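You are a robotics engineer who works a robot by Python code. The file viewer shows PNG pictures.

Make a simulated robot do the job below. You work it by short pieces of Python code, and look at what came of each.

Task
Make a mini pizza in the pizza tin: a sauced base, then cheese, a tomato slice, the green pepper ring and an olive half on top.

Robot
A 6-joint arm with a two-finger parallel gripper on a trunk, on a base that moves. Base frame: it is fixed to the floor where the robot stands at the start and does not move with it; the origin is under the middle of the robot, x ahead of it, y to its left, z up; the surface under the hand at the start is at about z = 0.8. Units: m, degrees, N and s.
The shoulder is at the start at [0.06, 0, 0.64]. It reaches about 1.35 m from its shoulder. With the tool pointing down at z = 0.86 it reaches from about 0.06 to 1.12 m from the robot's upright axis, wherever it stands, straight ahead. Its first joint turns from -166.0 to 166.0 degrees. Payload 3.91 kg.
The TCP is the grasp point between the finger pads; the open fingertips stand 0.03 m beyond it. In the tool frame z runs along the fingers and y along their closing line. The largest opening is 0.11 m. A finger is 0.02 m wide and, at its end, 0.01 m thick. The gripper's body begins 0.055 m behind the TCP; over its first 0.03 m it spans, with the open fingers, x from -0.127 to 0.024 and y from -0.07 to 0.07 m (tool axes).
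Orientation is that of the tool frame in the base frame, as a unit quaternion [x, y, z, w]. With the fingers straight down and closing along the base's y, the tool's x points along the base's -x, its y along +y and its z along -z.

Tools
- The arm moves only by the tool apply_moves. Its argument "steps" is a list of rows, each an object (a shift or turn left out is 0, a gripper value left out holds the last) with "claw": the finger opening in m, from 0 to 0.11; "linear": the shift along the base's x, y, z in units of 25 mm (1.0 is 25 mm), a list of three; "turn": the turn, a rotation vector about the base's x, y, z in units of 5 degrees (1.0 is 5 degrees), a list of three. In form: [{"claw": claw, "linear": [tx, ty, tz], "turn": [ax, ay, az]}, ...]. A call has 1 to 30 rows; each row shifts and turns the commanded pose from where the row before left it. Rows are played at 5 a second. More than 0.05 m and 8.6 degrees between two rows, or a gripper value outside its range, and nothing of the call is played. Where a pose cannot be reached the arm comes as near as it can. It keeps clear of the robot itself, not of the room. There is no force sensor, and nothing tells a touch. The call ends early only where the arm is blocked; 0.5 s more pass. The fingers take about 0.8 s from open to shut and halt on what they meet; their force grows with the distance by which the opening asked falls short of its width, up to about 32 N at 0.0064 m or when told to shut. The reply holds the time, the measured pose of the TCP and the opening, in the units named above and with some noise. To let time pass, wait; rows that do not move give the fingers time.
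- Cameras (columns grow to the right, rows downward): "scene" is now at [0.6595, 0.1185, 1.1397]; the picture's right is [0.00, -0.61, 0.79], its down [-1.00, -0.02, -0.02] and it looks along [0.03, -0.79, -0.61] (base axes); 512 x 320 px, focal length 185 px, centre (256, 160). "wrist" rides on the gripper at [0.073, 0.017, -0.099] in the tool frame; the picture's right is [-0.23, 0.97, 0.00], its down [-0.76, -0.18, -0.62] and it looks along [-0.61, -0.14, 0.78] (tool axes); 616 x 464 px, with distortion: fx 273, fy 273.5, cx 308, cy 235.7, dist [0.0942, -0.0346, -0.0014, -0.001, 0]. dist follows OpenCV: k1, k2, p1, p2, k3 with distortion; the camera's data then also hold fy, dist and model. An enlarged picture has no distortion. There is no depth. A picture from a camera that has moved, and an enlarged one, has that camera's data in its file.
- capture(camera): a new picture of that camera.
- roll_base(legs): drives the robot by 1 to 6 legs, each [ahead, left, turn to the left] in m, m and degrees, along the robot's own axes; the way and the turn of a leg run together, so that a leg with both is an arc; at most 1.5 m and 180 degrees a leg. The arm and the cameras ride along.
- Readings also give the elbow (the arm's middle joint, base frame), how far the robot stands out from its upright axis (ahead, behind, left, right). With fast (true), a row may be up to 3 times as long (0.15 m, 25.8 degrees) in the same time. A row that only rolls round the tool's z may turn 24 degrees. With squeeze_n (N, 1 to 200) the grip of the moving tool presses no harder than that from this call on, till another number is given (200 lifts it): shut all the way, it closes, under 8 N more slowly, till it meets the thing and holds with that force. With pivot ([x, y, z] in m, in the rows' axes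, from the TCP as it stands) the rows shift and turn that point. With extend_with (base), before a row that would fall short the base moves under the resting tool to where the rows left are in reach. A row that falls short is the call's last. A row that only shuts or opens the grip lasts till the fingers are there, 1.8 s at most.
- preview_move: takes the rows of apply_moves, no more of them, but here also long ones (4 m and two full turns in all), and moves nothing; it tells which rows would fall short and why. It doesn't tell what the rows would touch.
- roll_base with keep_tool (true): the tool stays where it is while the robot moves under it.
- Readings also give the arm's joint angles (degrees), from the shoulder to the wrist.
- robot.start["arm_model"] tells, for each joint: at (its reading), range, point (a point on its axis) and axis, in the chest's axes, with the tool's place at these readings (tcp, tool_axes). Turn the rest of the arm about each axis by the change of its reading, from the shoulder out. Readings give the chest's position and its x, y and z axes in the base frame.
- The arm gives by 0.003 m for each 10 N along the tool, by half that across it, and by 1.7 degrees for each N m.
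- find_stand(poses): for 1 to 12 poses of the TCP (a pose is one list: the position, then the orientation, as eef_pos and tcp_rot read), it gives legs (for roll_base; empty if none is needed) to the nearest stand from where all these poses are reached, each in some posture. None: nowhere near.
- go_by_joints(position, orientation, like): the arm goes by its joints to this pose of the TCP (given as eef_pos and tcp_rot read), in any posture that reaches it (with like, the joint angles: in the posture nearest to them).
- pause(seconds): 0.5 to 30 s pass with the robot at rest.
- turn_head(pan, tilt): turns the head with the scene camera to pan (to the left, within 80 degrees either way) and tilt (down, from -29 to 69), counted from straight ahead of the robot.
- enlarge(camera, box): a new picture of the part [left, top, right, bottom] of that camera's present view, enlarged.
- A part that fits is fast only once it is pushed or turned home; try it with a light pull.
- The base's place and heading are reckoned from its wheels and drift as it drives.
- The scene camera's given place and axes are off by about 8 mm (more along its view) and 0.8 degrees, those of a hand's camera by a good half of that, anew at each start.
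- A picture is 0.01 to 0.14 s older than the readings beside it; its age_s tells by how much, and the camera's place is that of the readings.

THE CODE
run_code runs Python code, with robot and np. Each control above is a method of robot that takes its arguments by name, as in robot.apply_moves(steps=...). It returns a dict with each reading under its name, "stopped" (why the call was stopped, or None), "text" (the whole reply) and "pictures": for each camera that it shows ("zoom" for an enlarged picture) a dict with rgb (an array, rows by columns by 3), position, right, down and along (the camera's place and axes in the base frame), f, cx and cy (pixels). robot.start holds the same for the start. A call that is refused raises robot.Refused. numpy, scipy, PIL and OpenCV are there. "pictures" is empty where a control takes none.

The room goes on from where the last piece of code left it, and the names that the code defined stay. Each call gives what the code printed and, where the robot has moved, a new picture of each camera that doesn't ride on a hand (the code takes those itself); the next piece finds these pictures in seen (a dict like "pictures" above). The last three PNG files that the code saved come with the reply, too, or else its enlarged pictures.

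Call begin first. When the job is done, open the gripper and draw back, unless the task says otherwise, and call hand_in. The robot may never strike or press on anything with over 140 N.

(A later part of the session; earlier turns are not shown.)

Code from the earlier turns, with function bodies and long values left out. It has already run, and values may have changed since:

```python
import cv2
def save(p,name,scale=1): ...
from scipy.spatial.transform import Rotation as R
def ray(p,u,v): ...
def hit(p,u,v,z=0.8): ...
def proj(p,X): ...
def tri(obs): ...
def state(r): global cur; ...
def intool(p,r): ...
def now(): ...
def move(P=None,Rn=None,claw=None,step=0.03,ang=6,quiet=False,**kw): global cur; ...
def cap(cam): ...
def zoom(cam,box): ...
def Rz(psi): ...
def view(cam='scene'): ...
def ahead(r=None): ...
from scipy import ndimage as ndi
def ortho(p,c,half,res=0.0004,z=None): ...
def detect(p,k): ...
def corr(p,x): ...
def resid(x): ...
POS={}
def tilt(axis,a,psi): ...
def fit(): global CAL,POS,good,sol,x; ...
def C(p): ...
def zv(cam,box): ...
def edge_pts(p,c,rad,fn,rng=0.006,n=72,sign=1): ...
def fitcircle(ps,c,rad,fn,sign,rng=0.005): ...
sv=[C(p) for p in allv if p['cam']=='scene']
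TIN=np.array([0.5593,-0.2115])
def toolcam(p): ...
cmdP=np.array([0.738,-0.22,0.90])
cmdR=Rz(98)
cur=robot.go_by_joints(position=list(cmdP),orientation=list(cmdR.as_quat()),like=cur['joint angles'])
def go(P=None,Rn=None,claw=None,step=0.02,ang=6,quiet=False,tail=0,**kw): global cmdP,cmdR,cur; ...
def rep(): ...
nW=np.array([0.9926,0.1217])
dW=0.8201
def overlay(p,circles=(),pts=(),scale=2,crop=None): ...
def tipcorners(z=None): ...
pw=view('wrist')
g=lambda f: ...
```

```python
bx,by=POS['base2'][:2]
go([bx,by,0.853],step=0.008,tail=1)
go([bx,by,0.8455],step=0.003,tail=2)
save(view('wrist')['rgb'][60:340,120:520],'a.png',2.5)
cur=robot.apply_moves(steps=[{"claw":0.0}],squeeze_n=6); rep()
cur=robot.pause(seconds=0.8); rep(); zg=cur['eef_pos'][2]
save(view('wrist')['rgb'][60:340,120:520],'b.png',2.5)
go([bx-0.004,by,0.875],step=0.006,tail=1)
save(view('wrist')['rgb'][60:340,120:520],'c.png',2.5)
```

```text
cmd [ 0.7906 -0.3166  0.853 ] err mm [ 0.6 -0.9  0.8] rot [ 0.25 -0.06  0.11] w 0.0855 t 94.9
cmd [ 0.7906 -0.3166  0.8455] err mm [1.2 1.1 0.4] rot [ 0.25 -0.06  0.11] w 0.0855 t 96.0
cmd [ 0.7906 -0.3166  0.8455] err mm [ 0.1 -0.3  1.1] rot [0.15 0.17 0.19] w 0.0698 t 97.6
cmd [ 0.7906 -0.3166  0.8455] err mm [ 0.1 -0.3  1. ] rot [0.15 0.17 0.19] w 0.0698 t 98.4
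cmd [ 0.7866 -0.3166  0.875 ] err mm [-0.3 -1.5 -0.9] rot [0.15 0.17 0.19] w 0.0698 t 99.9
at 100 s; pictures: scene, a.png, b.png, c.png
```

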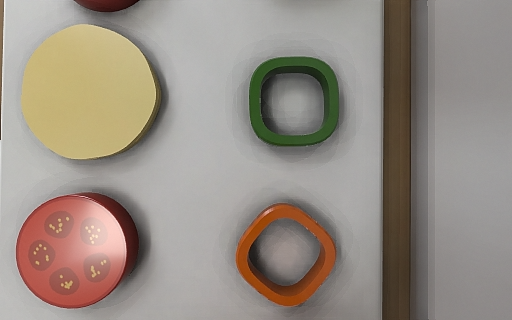

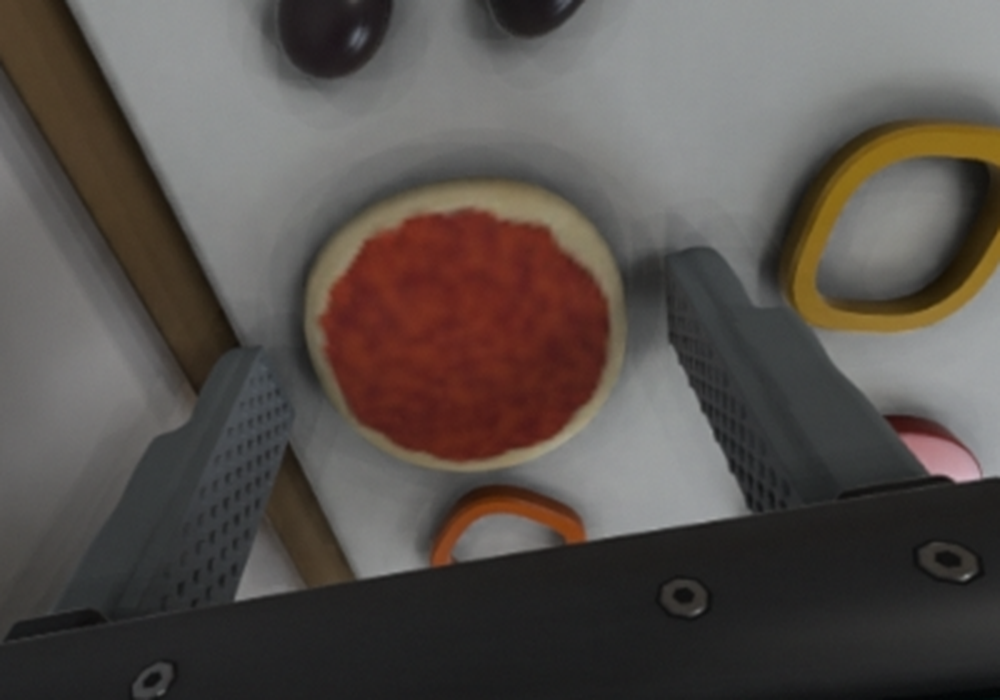

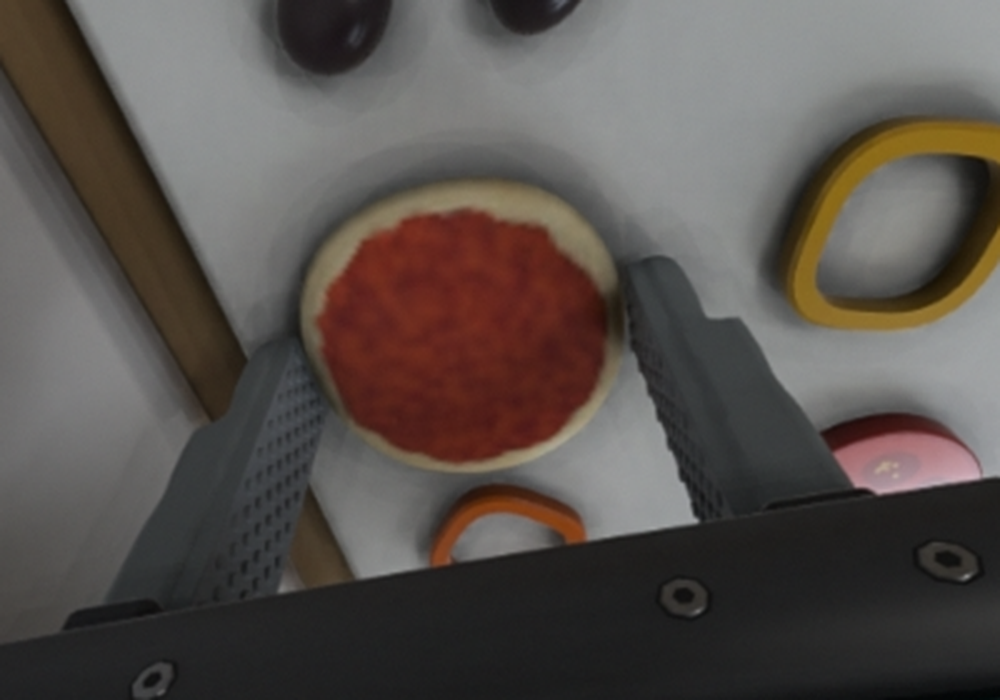

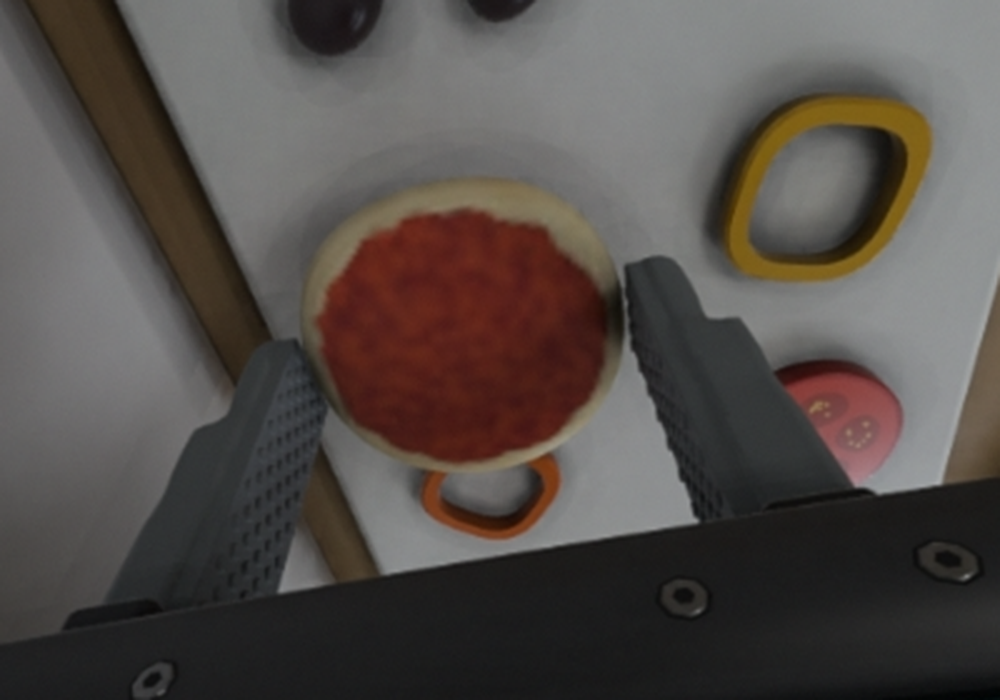

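```python
go([0.76,-0.305,0.885],step=0.015)
go([TIN[0],TIN[1],0.885],step=0.02,tail=1)
go([TIN[0],TIN[1],0.858],step=0.008,tail=2)
pw=view('wrist'); P=np.array(cur['eef_pos'])
save(overlay(pw,[([*TIN,0.8118],0.0557),([*TIN,0.8025],0.0473),(P+[0,0,0.818-zg],0.0353)],tipcorners(0.805),scale=2.5,crop=(100,40,520,340)),'a.png')
```

```text
cmd [ 0.76  -0.305  0.885] err mm [-1.   0.9 -0.4] rot [0.15 0.17 0.19] w 0.0698 t 100.9
cmd [ 0.5593 -0.2115  0.885 ] err mm [ 0.8 -1.   0.5] rot [-0.   -0.    0.19] w 0.0698 t 103.8
cmd [ 0.5593 -0.2115  0.858 ] err mm [ 0.8 -0.3  0.5] rot [0.15 0.17 0.19] w 0.0698 t 105.7
at 106 s; pictures: scene, a.png
```

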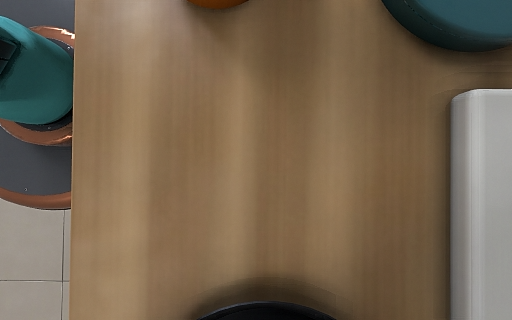

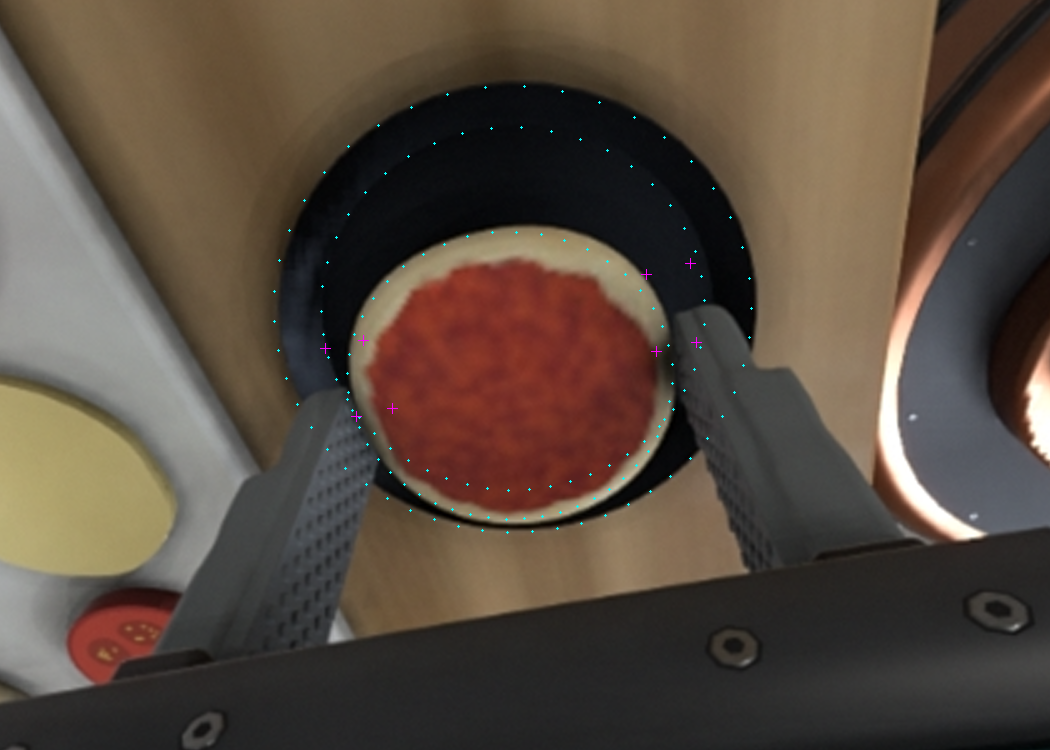

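```python
tx,ty=TIN[0]-0.0005,TIN[1]
go([tx,ty,0.844],step=0.005,tail=1)
go([tx,ty,0.839],step=0.003,tail=1)
go([tx,ty,0.8365],step=0.003,tail=2)
save(view('wrist')['rgb'][60:340,120:520],'a.png',2.5)
cur=robot.apply_moves(steps=[{"claw":0.0755}]); cur=robot.pause(seconds=0.6); rep()
save(view('wrist')['rgb'][60:340,120:520],'b.png',2.5)
go([tx,ty,0.846],step=0.004)
go([tx,ty,0.885],step=0.012,claw=0.085,tail=1)
pw=view('wrist'); save(overlay(pw,[([*TIN,0.8118],0.0557),([*TIN,0.808],0.0353)],scale=2.5,crop=(100,40,520,340)),'c.png')
```

```text
cmd [ 0.5588 -0.2115  0.844 ] err mm [ 1.8 -0.4  0.2] rot [0.06 0.25 0.19] w 0.0698 t 106.7
cmd [ 0.5588 -0.2115  0.839 ] err mm [ 0.3  1.2 -1.3] rot [0.15 0.17 0.19] w 0.0698 t 107.6
cmd [ 0.5588 -0.2115  0.8365] err mm [0.1 1.4 0.7] rot [0.08 0.09 0.19] w 0.0698 t 108.3
cmd [ 0.5588 -0.2115  0.8365] err mm [-0.5  1.5  1.6] rot [ 0.09 -0.08  0.11] w 0.0756 t 111.7
cmd [ 0.5588 -0.2115  0.846 ] err mm [-0.8  1.  -1.2] rot [0.08 0.09 0.11] w 0.076 t 112.7
cmd [ 0.5588 -0.2115  0.885 ] err mm [ 0.4  0.5 -0.8] rot [0.08 0.09 0.11] w 0.0848 t 113.9
at 114 s; pictures: scene, a.png, b.png, c.png
```

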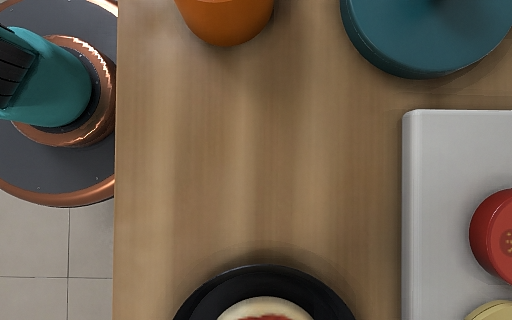

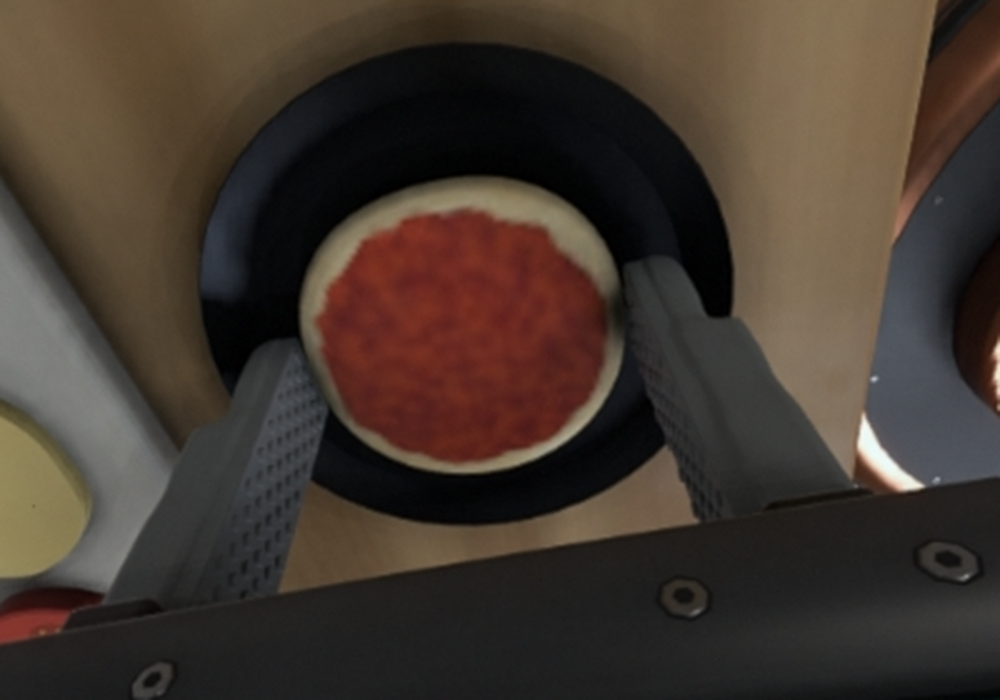

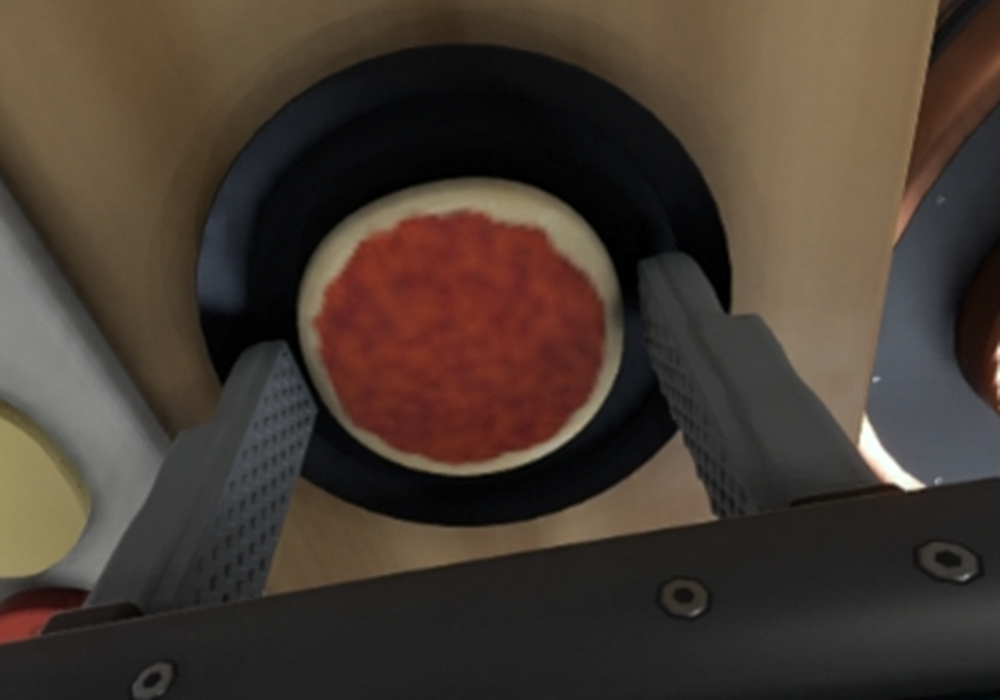

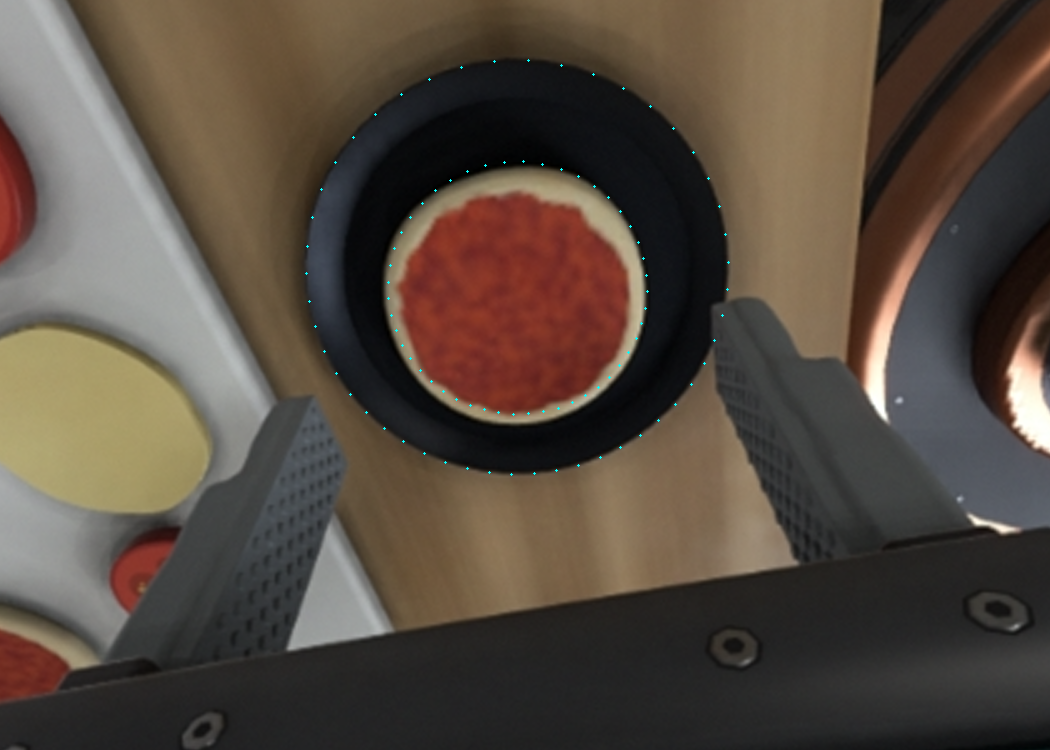

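```python
def survey():
    vs=[]
    for dx,dy in[(0.0,-0.06),(0.015,-0.11),(0.06,-0.15),(-0.04,-0.15)]:
        go([TIN[0]+dx,TIN[1]+dy,0.915],Rz(98),step=0.025,quiet=True,tail=2); cur_=robot.pause(seconds=0.5)
        globals()['cur']=cur_
        vs.append(view('scene'))
    return vs
S1=survey(); cs=[C(p) for p in S1]
print('tin',fitcircle(cs,[*TIN,0.8118],0.0557,lambda f:f[...,0]-f[...,2],1,0.003))
print('base',fitcircle(cs,[*TIN,0.809],0.0353,lambda f:f[...,0],-1,0.004))
def ncc_height(cs,c,rad,zs,ch=0):
    out=[]
    for z in zs:
        ims=[ortho(p,np.array([c[0],c[1],z]),rad,res=0.0005)[0][...,ch].astype(float) for p in cs]
        n=ims[0].shape[0]; g=np.arange(n)-(n-1)/2; m=np.hypot(g[:,None],g[None,:])<n/2
        v=[(ndi.gaussian_filter(i,1)-ndi.gaussian_filter(i,8))[m] for i in ims]; M=np.corrcoef(v); out.append((M.sum()-len(v))/(len(v)**2-len(v)))
    i=np.argmax(out); return zs[i],out[i]
print('sauce top',ncc_height(cs,TIN,0.024,np.arange(0.808,0.824,0.0005)))
im,W,_=ortho(cs[2],np.array([*POS['cheese'][:2],0.8169]),0.045,res=0.0002)
f=im.astype(float); m=ndi.binary_fill_holes((f[...,1]-f[...,2]>30)&(f[...,0]-f[...,1]<35)&(f[...,1]>120)); l,_=ndi.label(m); m=l==l[225,225]
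Q=W[m][:,:2]; print(Q.mean(0))
for a in range(-30,45,5):
    d=np.array([np.cos(np.radians(a)),np.sin(np.radians(a))]); s=Q@d; t=Q@np.array([-d[1],d[0]]); t-=t.mean()
    print(a,round(np.ptp(s),4),round(t[s>s.max()-0.0003].mean(),4),round(t[s<s.min()+0.0003].mean(),4))
save(S1[1],'a.png',2); save(im,'b.png',1.5)
```

```text
tin (array([ 0.5598, -0.2113,  0.8114]), np.float64(0.055839192576924705), np.float64(0.00682610601101738))
base (array([ 0.5603, -0.2105,  0.8116]), np.float64(0.03533789801535921), np.float64(0.3595199403749749))
sauce top (np.float64(0.8139999999999994), np.float64(0.9906874832661003))
[ 0.6856 -0.1872]
-30 0.0622 0.0012 -0.0027
-25 0.0625 0.0012 -0.0032
-20 0.063 0.0025 -0.0023
-15 0.0635 0.0025 -0.0012
-10 0.0637 0.0022 -0.0005
-5 0.0639 0.0019 -0.0
0 0.0638 0.001 0.001
5 0.0639 -0.0002 0.0007
10 0.064 -0.0015 -0.004
15 0.0642 -0.0029 -0.0028
20 0.064 -0.0037 -0.0005
25 0.0636 -0.0027 0.001
30 0.0634 -0.0001 0.0008
35 0.0635 0.0008 0.0016
40 0.0633 0.0003 0.0033
at 121 s; pictures: scene, a.png, b.png
```

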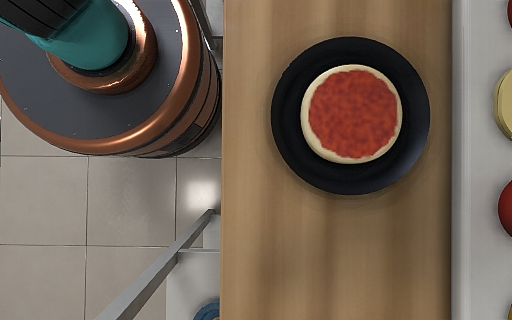

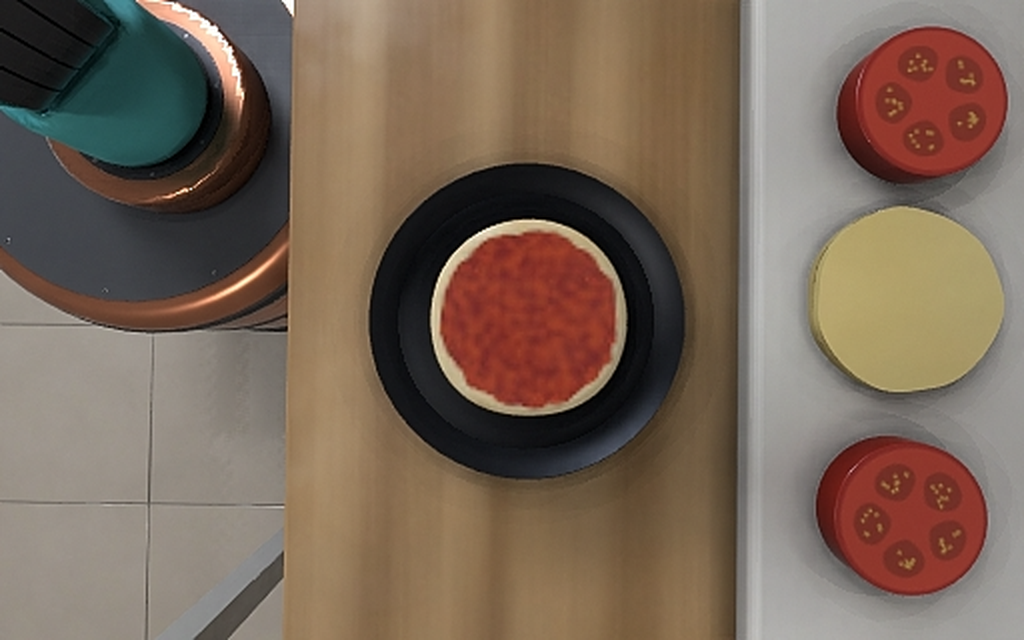

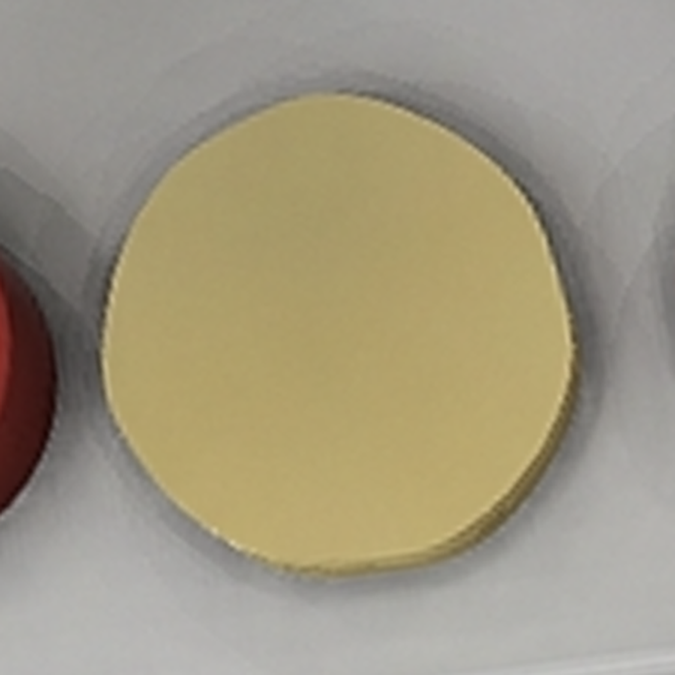

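```python
PZ=np.array([0.5603,-0.2105])
cx,cy=0.6857,-0.1872
go([cx,cy,0.90],Rz(95),claw=0.076,step=0.02)
go([cx,cy,0.862],step=0.012,tail=2)
pw=view('wrist'); save(overlay(pw,[([cx,cy,0.8165],0.0313)],tipcorners(0.8125),scale=2.5,crop=(100,40,520,340)),'a.png')
go([cx,cy,0.849],step=0.005,tail=1)
go([cx,cy,0.8455],step=0.003,tail=1)
go([cx,cy,0.8435],step=0.003,tail=2)
save(view('wrist')['rgb'][60:340,120:520],'b.png',2.5)
```

```text
cmd [ 0.6857 -0.1872  0.9   ] err mm [-0.8 -0.2  0.6] rot [-0.4  -0.1   0.27] w 0.0755 t 123.9
cmd [ 0.6857 -0.1872  0.862 ] err mm [ 1.2  0.4 -0.5] rot [-0.24 -0.09  0.27] w 0.0755 t 125.9
cmd [ 0.6857 -0.1872  0.849 ] err mm [0.5 0.5 0.1] rot [-0.24 -0.09  0.27] w 0.0755 t 126.9
cmd [ 0.6857 -0.1872  0.8455] err mm [ 0.2 -0.2 -1.7] rot [-0.24 -0.09  0.35] w 0.0755 t 127.6
cmd [ 0.6857 -0.1872  0.8435] err mm [-0.3 -0.3  0.6] rot [-0.24 -0.09  0.27] w 0.0755 t 128.3
at 128 s; pictures: scene, a.png, b.png
```

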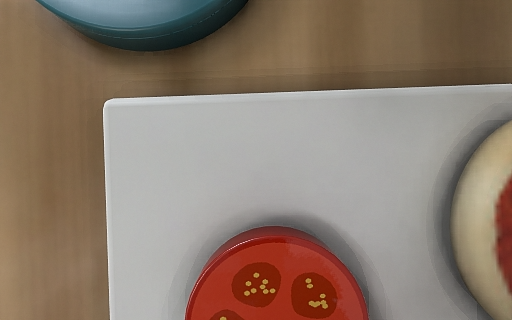

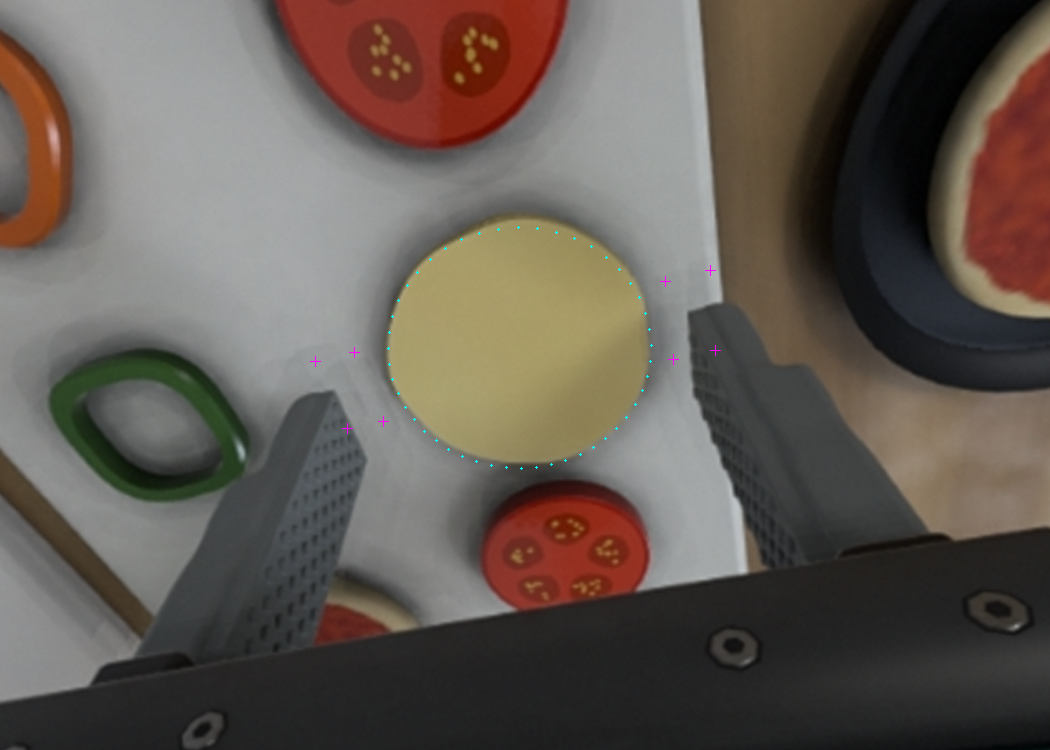

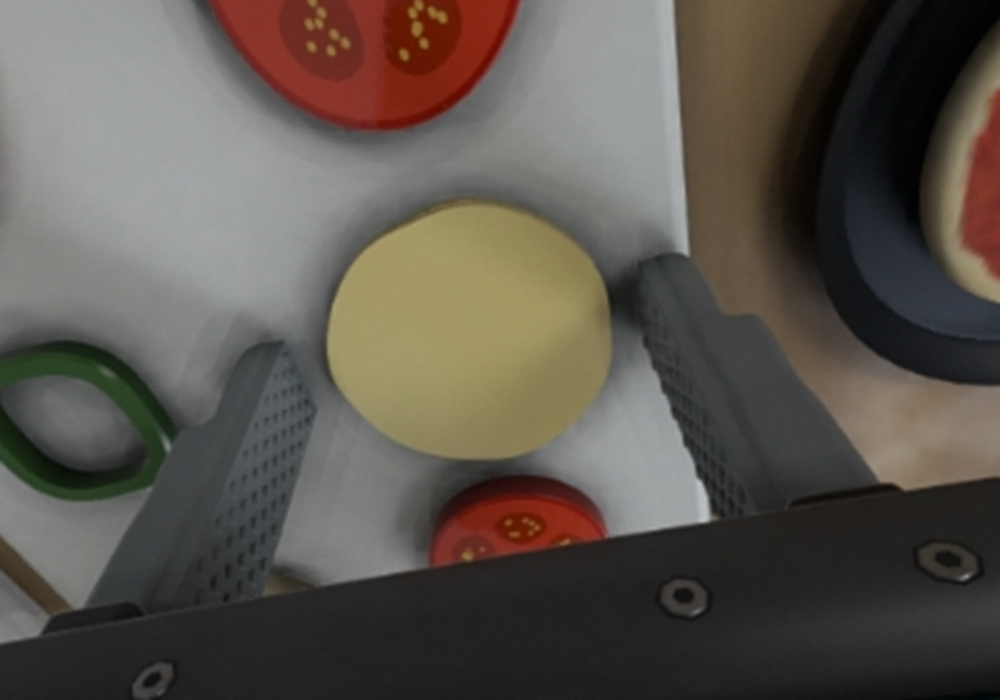

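```python
cur=robot.apply_moves(steps=[{"claw":0.0}],squeeze_n=5); rep()
cur=robot.pause(seconds=0.8); rep(); zg=cur['eef_pos'][2]; Pg=np.array(cur['eef_pos'])
save(view('wrist')['rgb'][60:340,120:520],'a.png',2.5)
assert cur['width']>0.055
go([cx,cy,0.853],step=0.003)
go([cx,cy,0.872],step=0.006,tail=1)
save(view('wrist')['rgb'][60:340,120:520],'b.png',2.5)
```

```text
cmd [ 0.6857 -0.1872  0.8435] err mm [ 1.5 -1.1 -0.6] rot [ 0.15  0.17 -0.06] w 0.0087 t 133.6
cmd [ 0.6857 -0.1872  0.8435] err mm [ 1.5 -1.1 -0.6] rot [ 0.15  0.17 -0.06] w 0.0087 t 134.4
Traceback (most recent call last):
  File "code24", line 5, in <module>
    assert cur['width']>0.055
           ^^^^^^^^^^^^^^^^^^
AssertionError
at 134 s; pictures: scene, a.png
```

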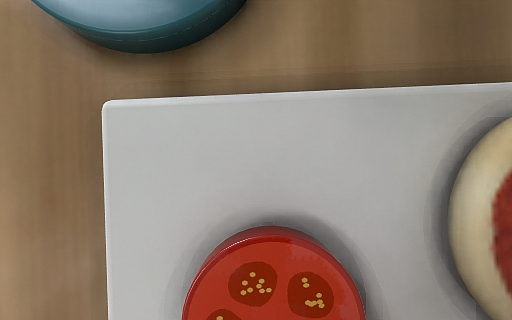

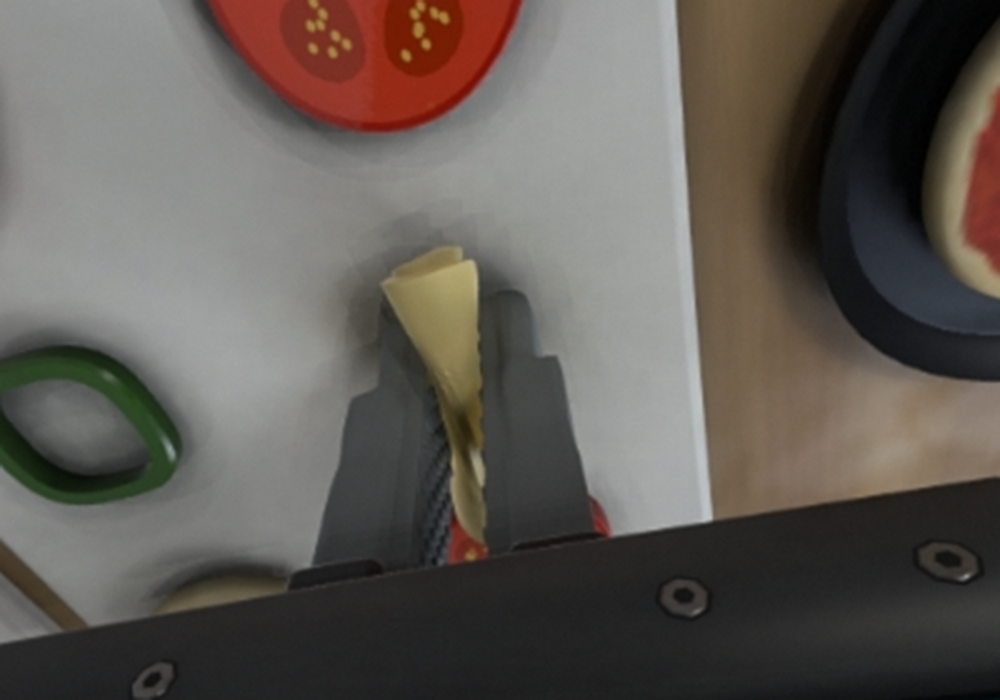

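```python
z=zv('wrist',[240,130,380,300]); save(z,'a.png',1.5)
frames=[]
for w in [0.014,0.02,0.028,0.036,0.044,0.05,0.056,0.062]:
    cur=robot.apply_moves(steps=[{"claw":w},{"claw":w}]); rep()
    frames.append(view('wrist')['rgb'][110:300,200:400])
def sheet(frames,nc=4,scale=1.5):
    while len(frames)%nc: frames=frames+[frames[0]*0]
    im=np.vstack([np.hstack(frames[i:i+nc]) for i in range(0,len(frames),nc)]); return cv2.resize(im,None,fx=scale,fy=scale,interpolation=cv2.INTER_CUBIC)
save(sheet(frames,4,1.8),'b.png')
```

```text
cmd [ 0.6857 -0.1872  0.8435] err mm [ 1.3 -0.8 -0.8] rot [ 0.31  0.34 -0.06] w 0.0142 t 135.1
cmd [ 0.6857 -0.1872  0.8435] err mm [ 0.1 -0.7 -1.1] rot [-0.   -0.    0.03] w 0.02 t 135.9
cmd [ 0.6857 -0.1872  0.8435] err mm [ 0.3 -1.5 -0.2] rot [0.08 0.08 0.03] w 0.0279 t 136.7
cmd [ 0.6857 -0.1872  0.8435] err mm [ 0.7 -1.7 -0.7] rot [0.08 0.08 0.03] w 0.036 t 137.5
cmd [ 0.6857 -0.1872  0.8435] err mm [ 0.5  0.8 -1.5] rot [ 0.15  0.17 -0.06] w 0.0441 t 138.3
cmd [ 0.6857 -0.1872  0.8435] err mm [ 0.9  0.5 -1.2] rot [ 0.23  0.25 -0.06] w 0.0501 t 139.1
cmd [ 0.6857 -0.1872  0.8435] err mm [ 1.1 -0.4  0.5] rot [ 0.23  0.25 -0.06] w 0.0558 t 139.9
cmd [ 0.6857 -0.1872  0.8435] err mm [-0.3 -0.9 -0.2] rot [ 0.34 -0.31  0.11] w 0.0619 t 140.7
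at 141 s; pictures: scene, a.png, b.png
```

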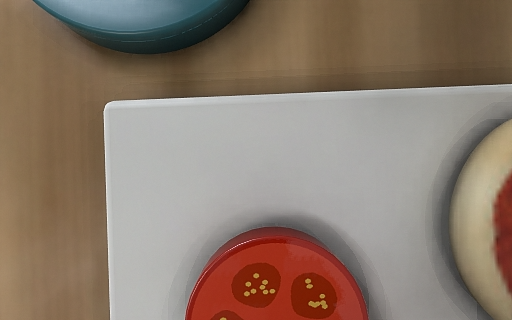

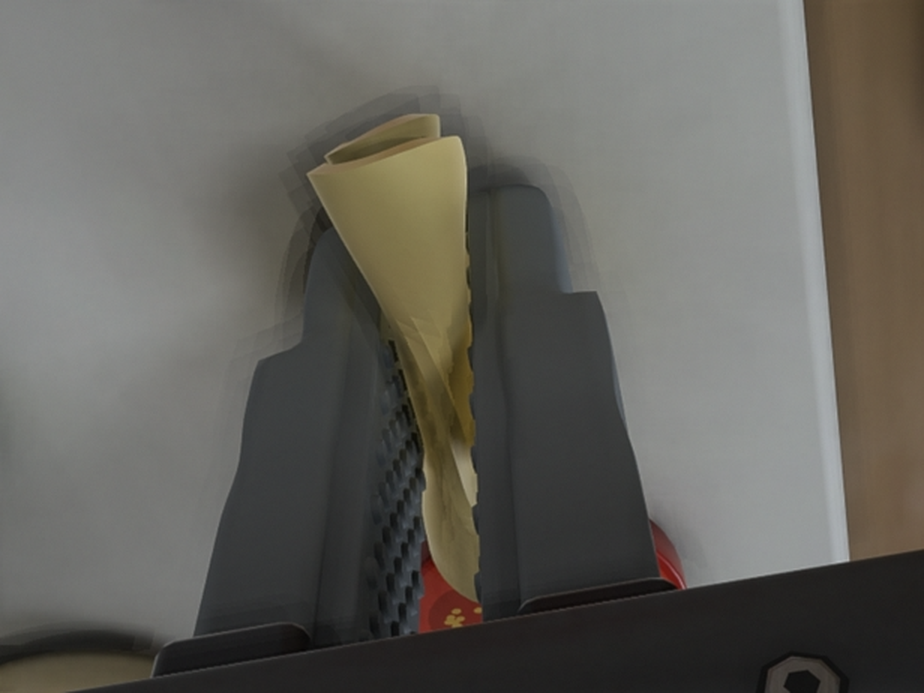

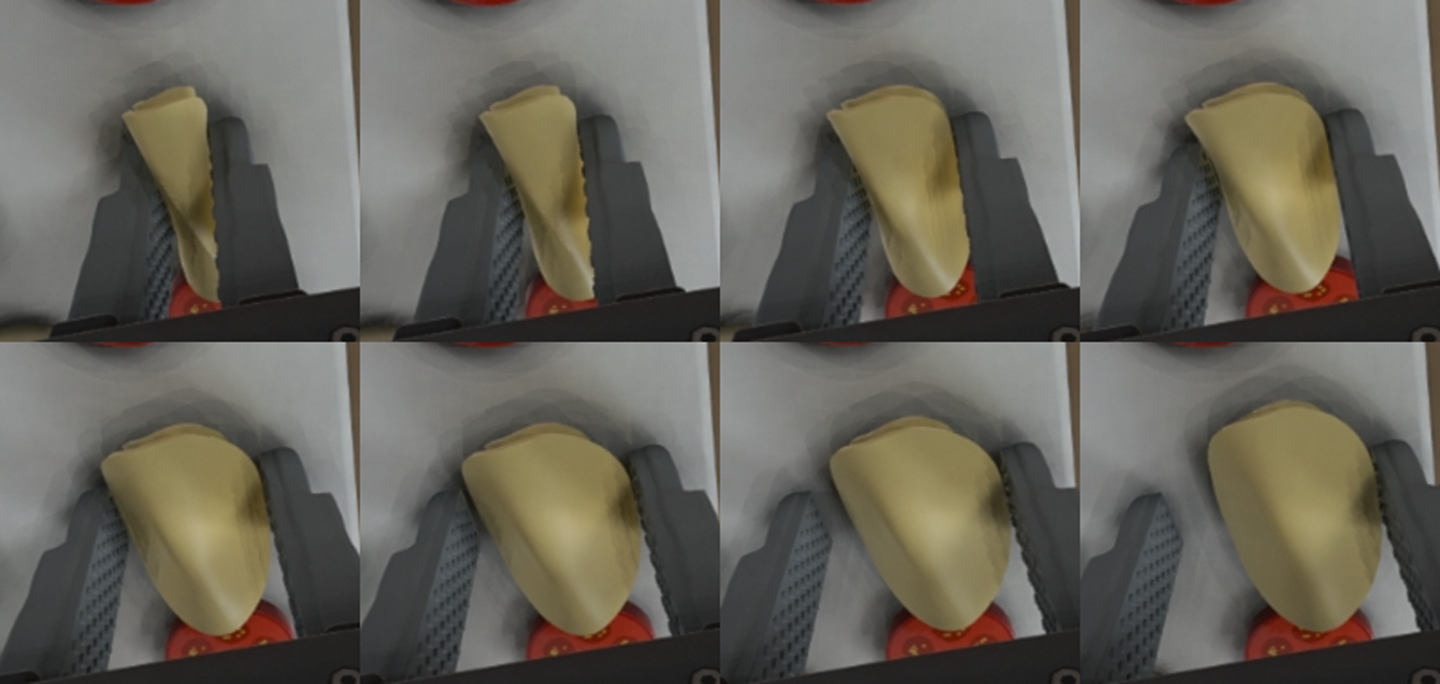

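```python
z=zv('wrist',[230,110,420,300]); save(z,'a.png',1.5)
frames=[]
for w in [0.068,0.074,0.080,0.088]:
    cur=robot.apply_moves(steps=[{"claw":w},{"claw":w}]); rep()
    frames.append(view('wrist')['rgb'][100:300,200:420])
for t in [1,2,2,3]:
    cur=robot.pause(seconds=t); frames.append(view('wrist')['rgb'][100:300,200:420])
save(sheet(frames,4,1.7),'b.png')
z=zv('wrist',[230,110,420,300]); save(z,'c.png',1.5)
```

```text
cmd [ 0.6857 -0.1872  0.8435] err mm [ 0.1 -1.1  0.2] rot [-0.08 -0.08 -0.06] w 0.068 t 141.5
cmd [ 0.6857 -0.1872  0.8435] err mm [-0.1 -0.8 -0.1] rot [-0.   -0.   -0.06] w 0.0739 t 142.4
cmd [ 0.6857 -0.1872  0.8435] err mm [ 1.6 -0.5 -0.4] rot [ 0.17 -0.15 -0.06] w 0.0801 t 143.2
cmd [ 0.6857 -0.1872  0.8435] err mm [ 0.6 -1.2 -0.3] rot [ 0.16  0.01 -0.06] w 0.0879 t 144.0
at 152 s; pictures: scene, a.png, b.png, c.png
```

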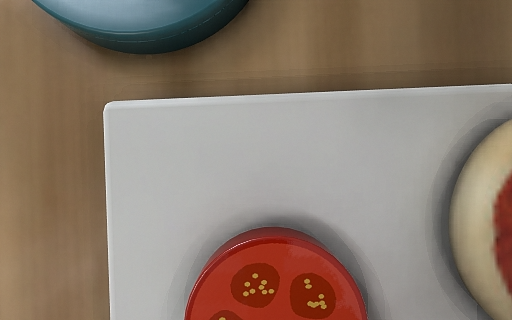

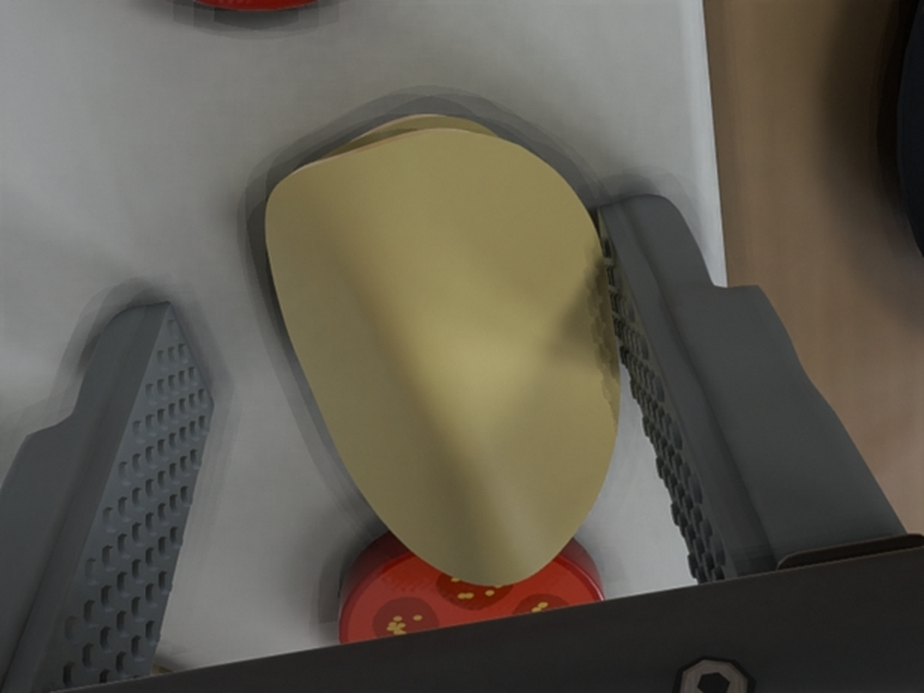

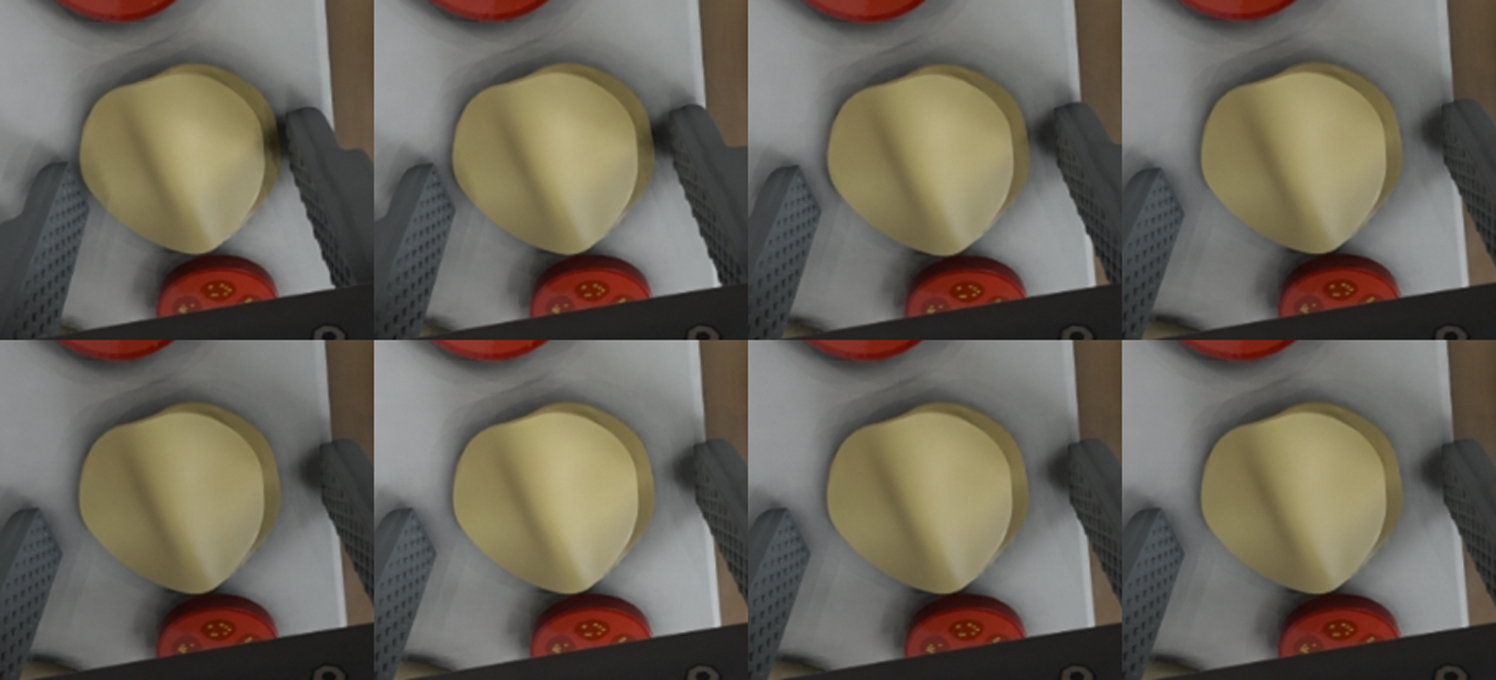

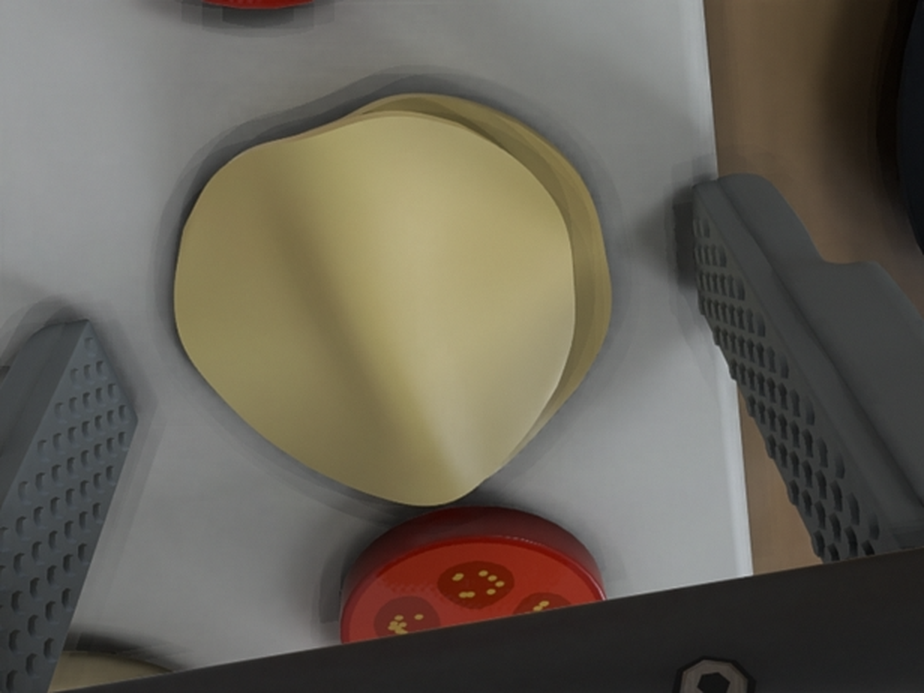

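```python
go([cx,cy,0.88],step=0.008)
def look_at(X,offs,z=0.89,psi=98,half=0.05):
    global cur
    out=[]
    for dx,dy in offs:
        go([X[0]+dx,X[1]+dy,z],Rz(psi),step=0.025,quiet=True,tail=1); cur=robot.pause(seconds=0.5)
        p=view('scene'); u=proj(C(p),np.array(X)+np.array([[half,0,0],[-half,0,0],[0,half,0],[0,-half,0],[0,0,0.02]]))
        box=[max(0,u[:,0].min()),max(0,u[:,1].min()),min(512,u[:,0].max()),min(320,u[:,1].max())]
        out.append((p,zv('scene',box)))
    return out
L=look_at([cx,cy,0.815],[(0.015,-0.11),(-0.08,-0.11),(0.015,-0.05)],z=0.885)
for (p,z),n in zip(L,'abc'): save(z,n+'.png',2)
```

```text
cmd [ 0.6857 -0.1872  0.88  ] err mm [ 0.7 -1.3 -1.2] rot [ 0.16  0.01 -0.06] w 0.0879 t 153.5
at 159 s; pictures: scene, a.png, b.png, c.png
```

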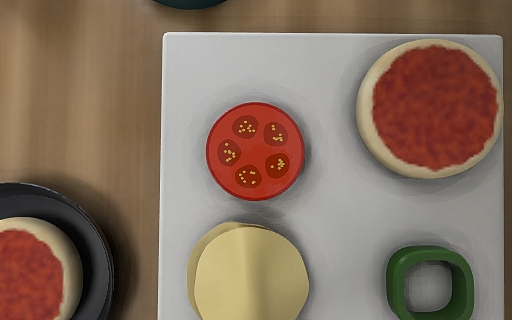

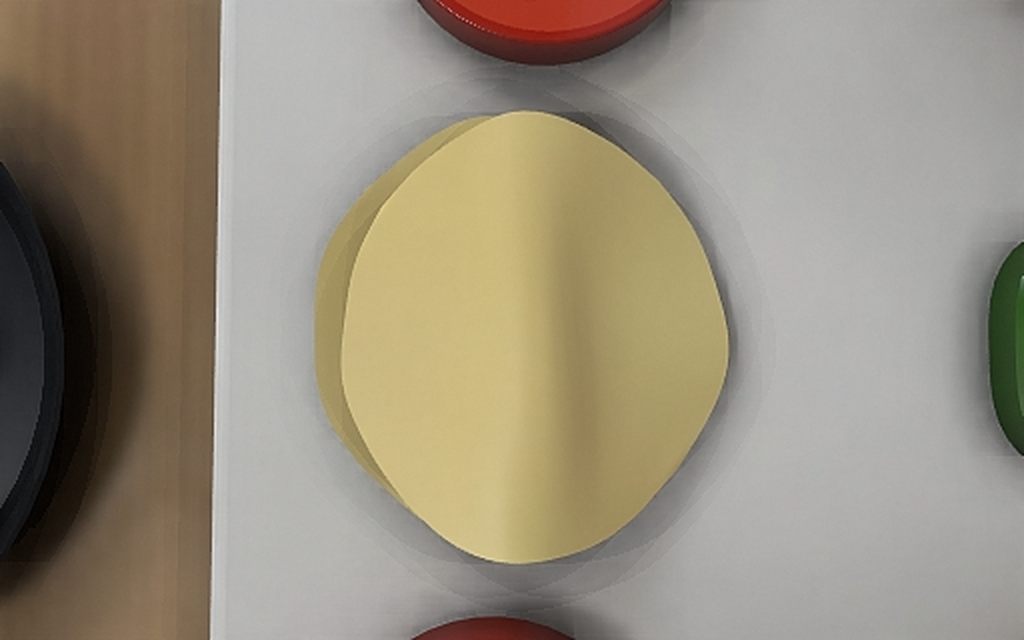

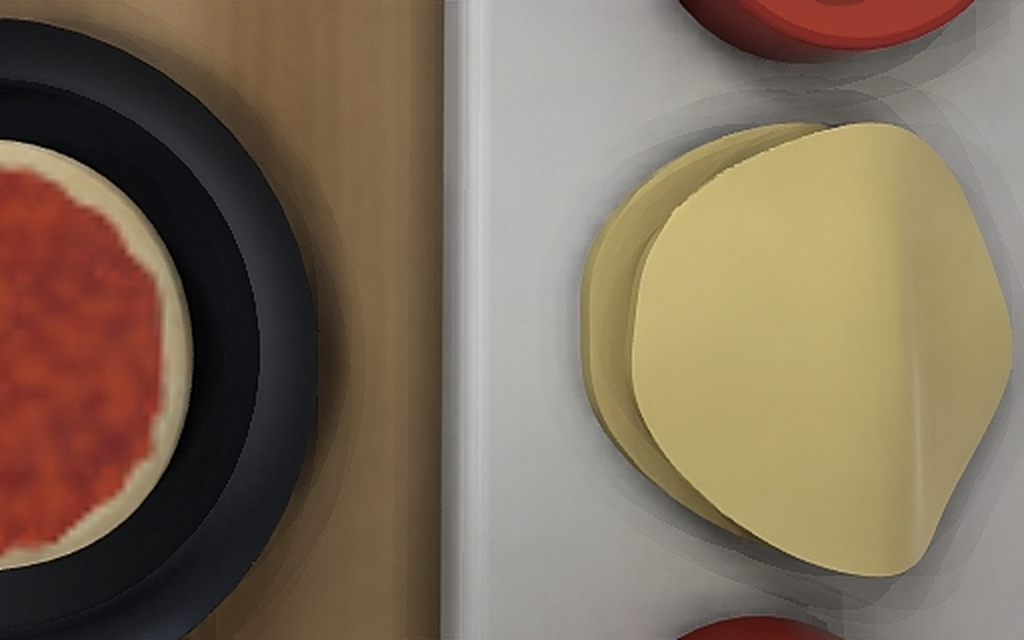

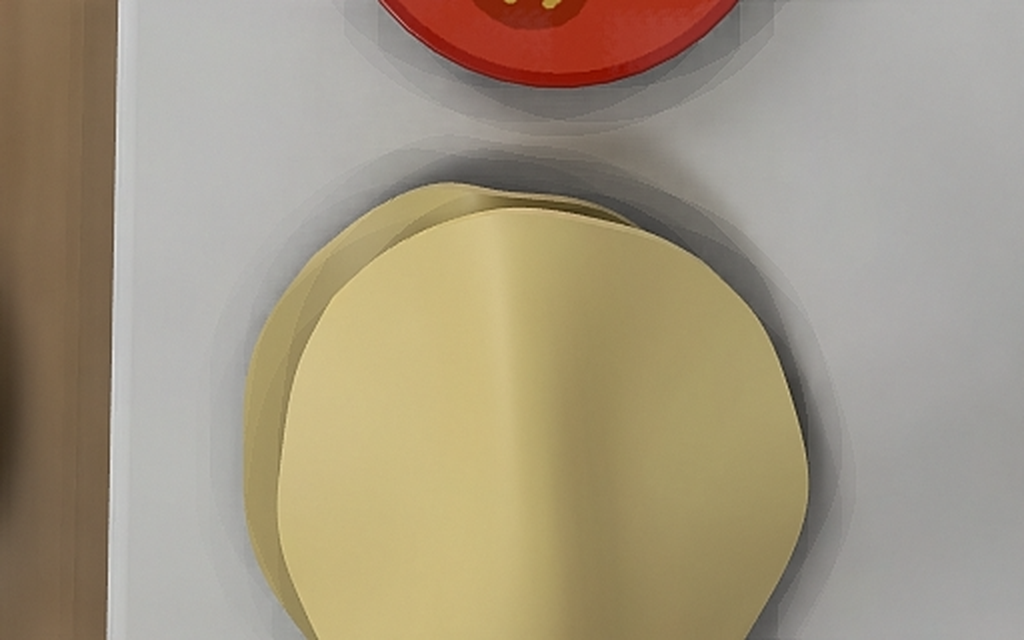

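```python
za,zb_,zc=[C(z) for p,z in L]
for nm,ob in {'ridge +y':[(za,525,111),(zb_,875,123)],'ridge -y':[(za,518,563),(zb_,880,577)],'top far':[(za,729,345),(zc,808,490)],'top near':[(za,342,365),(zc,278,510)],'low near':[(za,315,330),(zc,244,440)],'top+y':[(za,525,111),(zc,520,208)],'low ridge':[(za,480,117),(zc,450,183)]}.items():
    print(nm,tri([(p,u/2,v/2) for p,u,v in ob]))
# low view along the ridge
go([0.70,-0.215,0.875],Rz(8),step=0.02,claw=0.06) if False else None
```

```text
ridge +y (array([ 0.6833, -0.1585,  0.8258]), array([0., 0.]))
ridge -y (array([ 0.6906, -0.2202,  0.8265]), array([0.0001, 0.0001]))
top far (array([ 0.7185, -0.1866,  0.8178]), array([0., 0.]))
top near (array([ 0.6608, -0.1975,  0.8168]), array([0.0001, 0.0001]))
low near (array([ 0.6549, -0.1929,  0.8129]), array([0.0001, 0.0001]))
top+y (array([ 0.6832, -0.158 ,  0.8244]), array([0.0002, 0.0002]))
low ridge (array([ 0.676 , -0.158 ,  0.8197]), array([0.0009, 0.0009]))
at 159 s; pictures: none, as the robot has not moved
```

```python
go([0.70,-0.28,0.90],Rz(98),claw=0.11,step=0.02)
Rl=R.from_rotvec(np.array([np.cos(np.radians(7)),np.sin(np.radians(7)),0])*35,degrees=True)*Rz(98)
go([0.712,-0.275,0.875],Rl,step=0.02,tail=2); cur=robot.pause(seconds=0.5)
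def zoomat(cam,X,half=0.045):
    p=view(cam); H,Wd=p['rgb'].shape[:2]
    u=proj(C(p),np.array(X)+np.array([[half,0,0],[-half,0,0],[0,half,0],[0,-half,0],[0,0,0.015]]))
    box=[max(0,u[:,0].min()),max(0,u[:,1].min()),min(Wd,u[:,0].max()),min(H,u[:,1].max())]
    return p,zv(cam,box)
p,zl=zoomat('wrist',[cx,cy,0.816]); save(p,'a.png',1.5); save(zl,'b.png',2)
```

```text
cmd [ 0.7  -0.28  0.9 ] err mm [ 1.4  0.2 -2.2] rot [-0.17  0.15  0.03] w 0.11 t 160.5
cmd [ 0.712 -0.275  0.875] err mm [ 0.8  1.3 -0.8] rot [ 0.27 -0.02  0.06] w 0.11 t 162.3
at 163 s; pictures: scene, a.png, b.png
```

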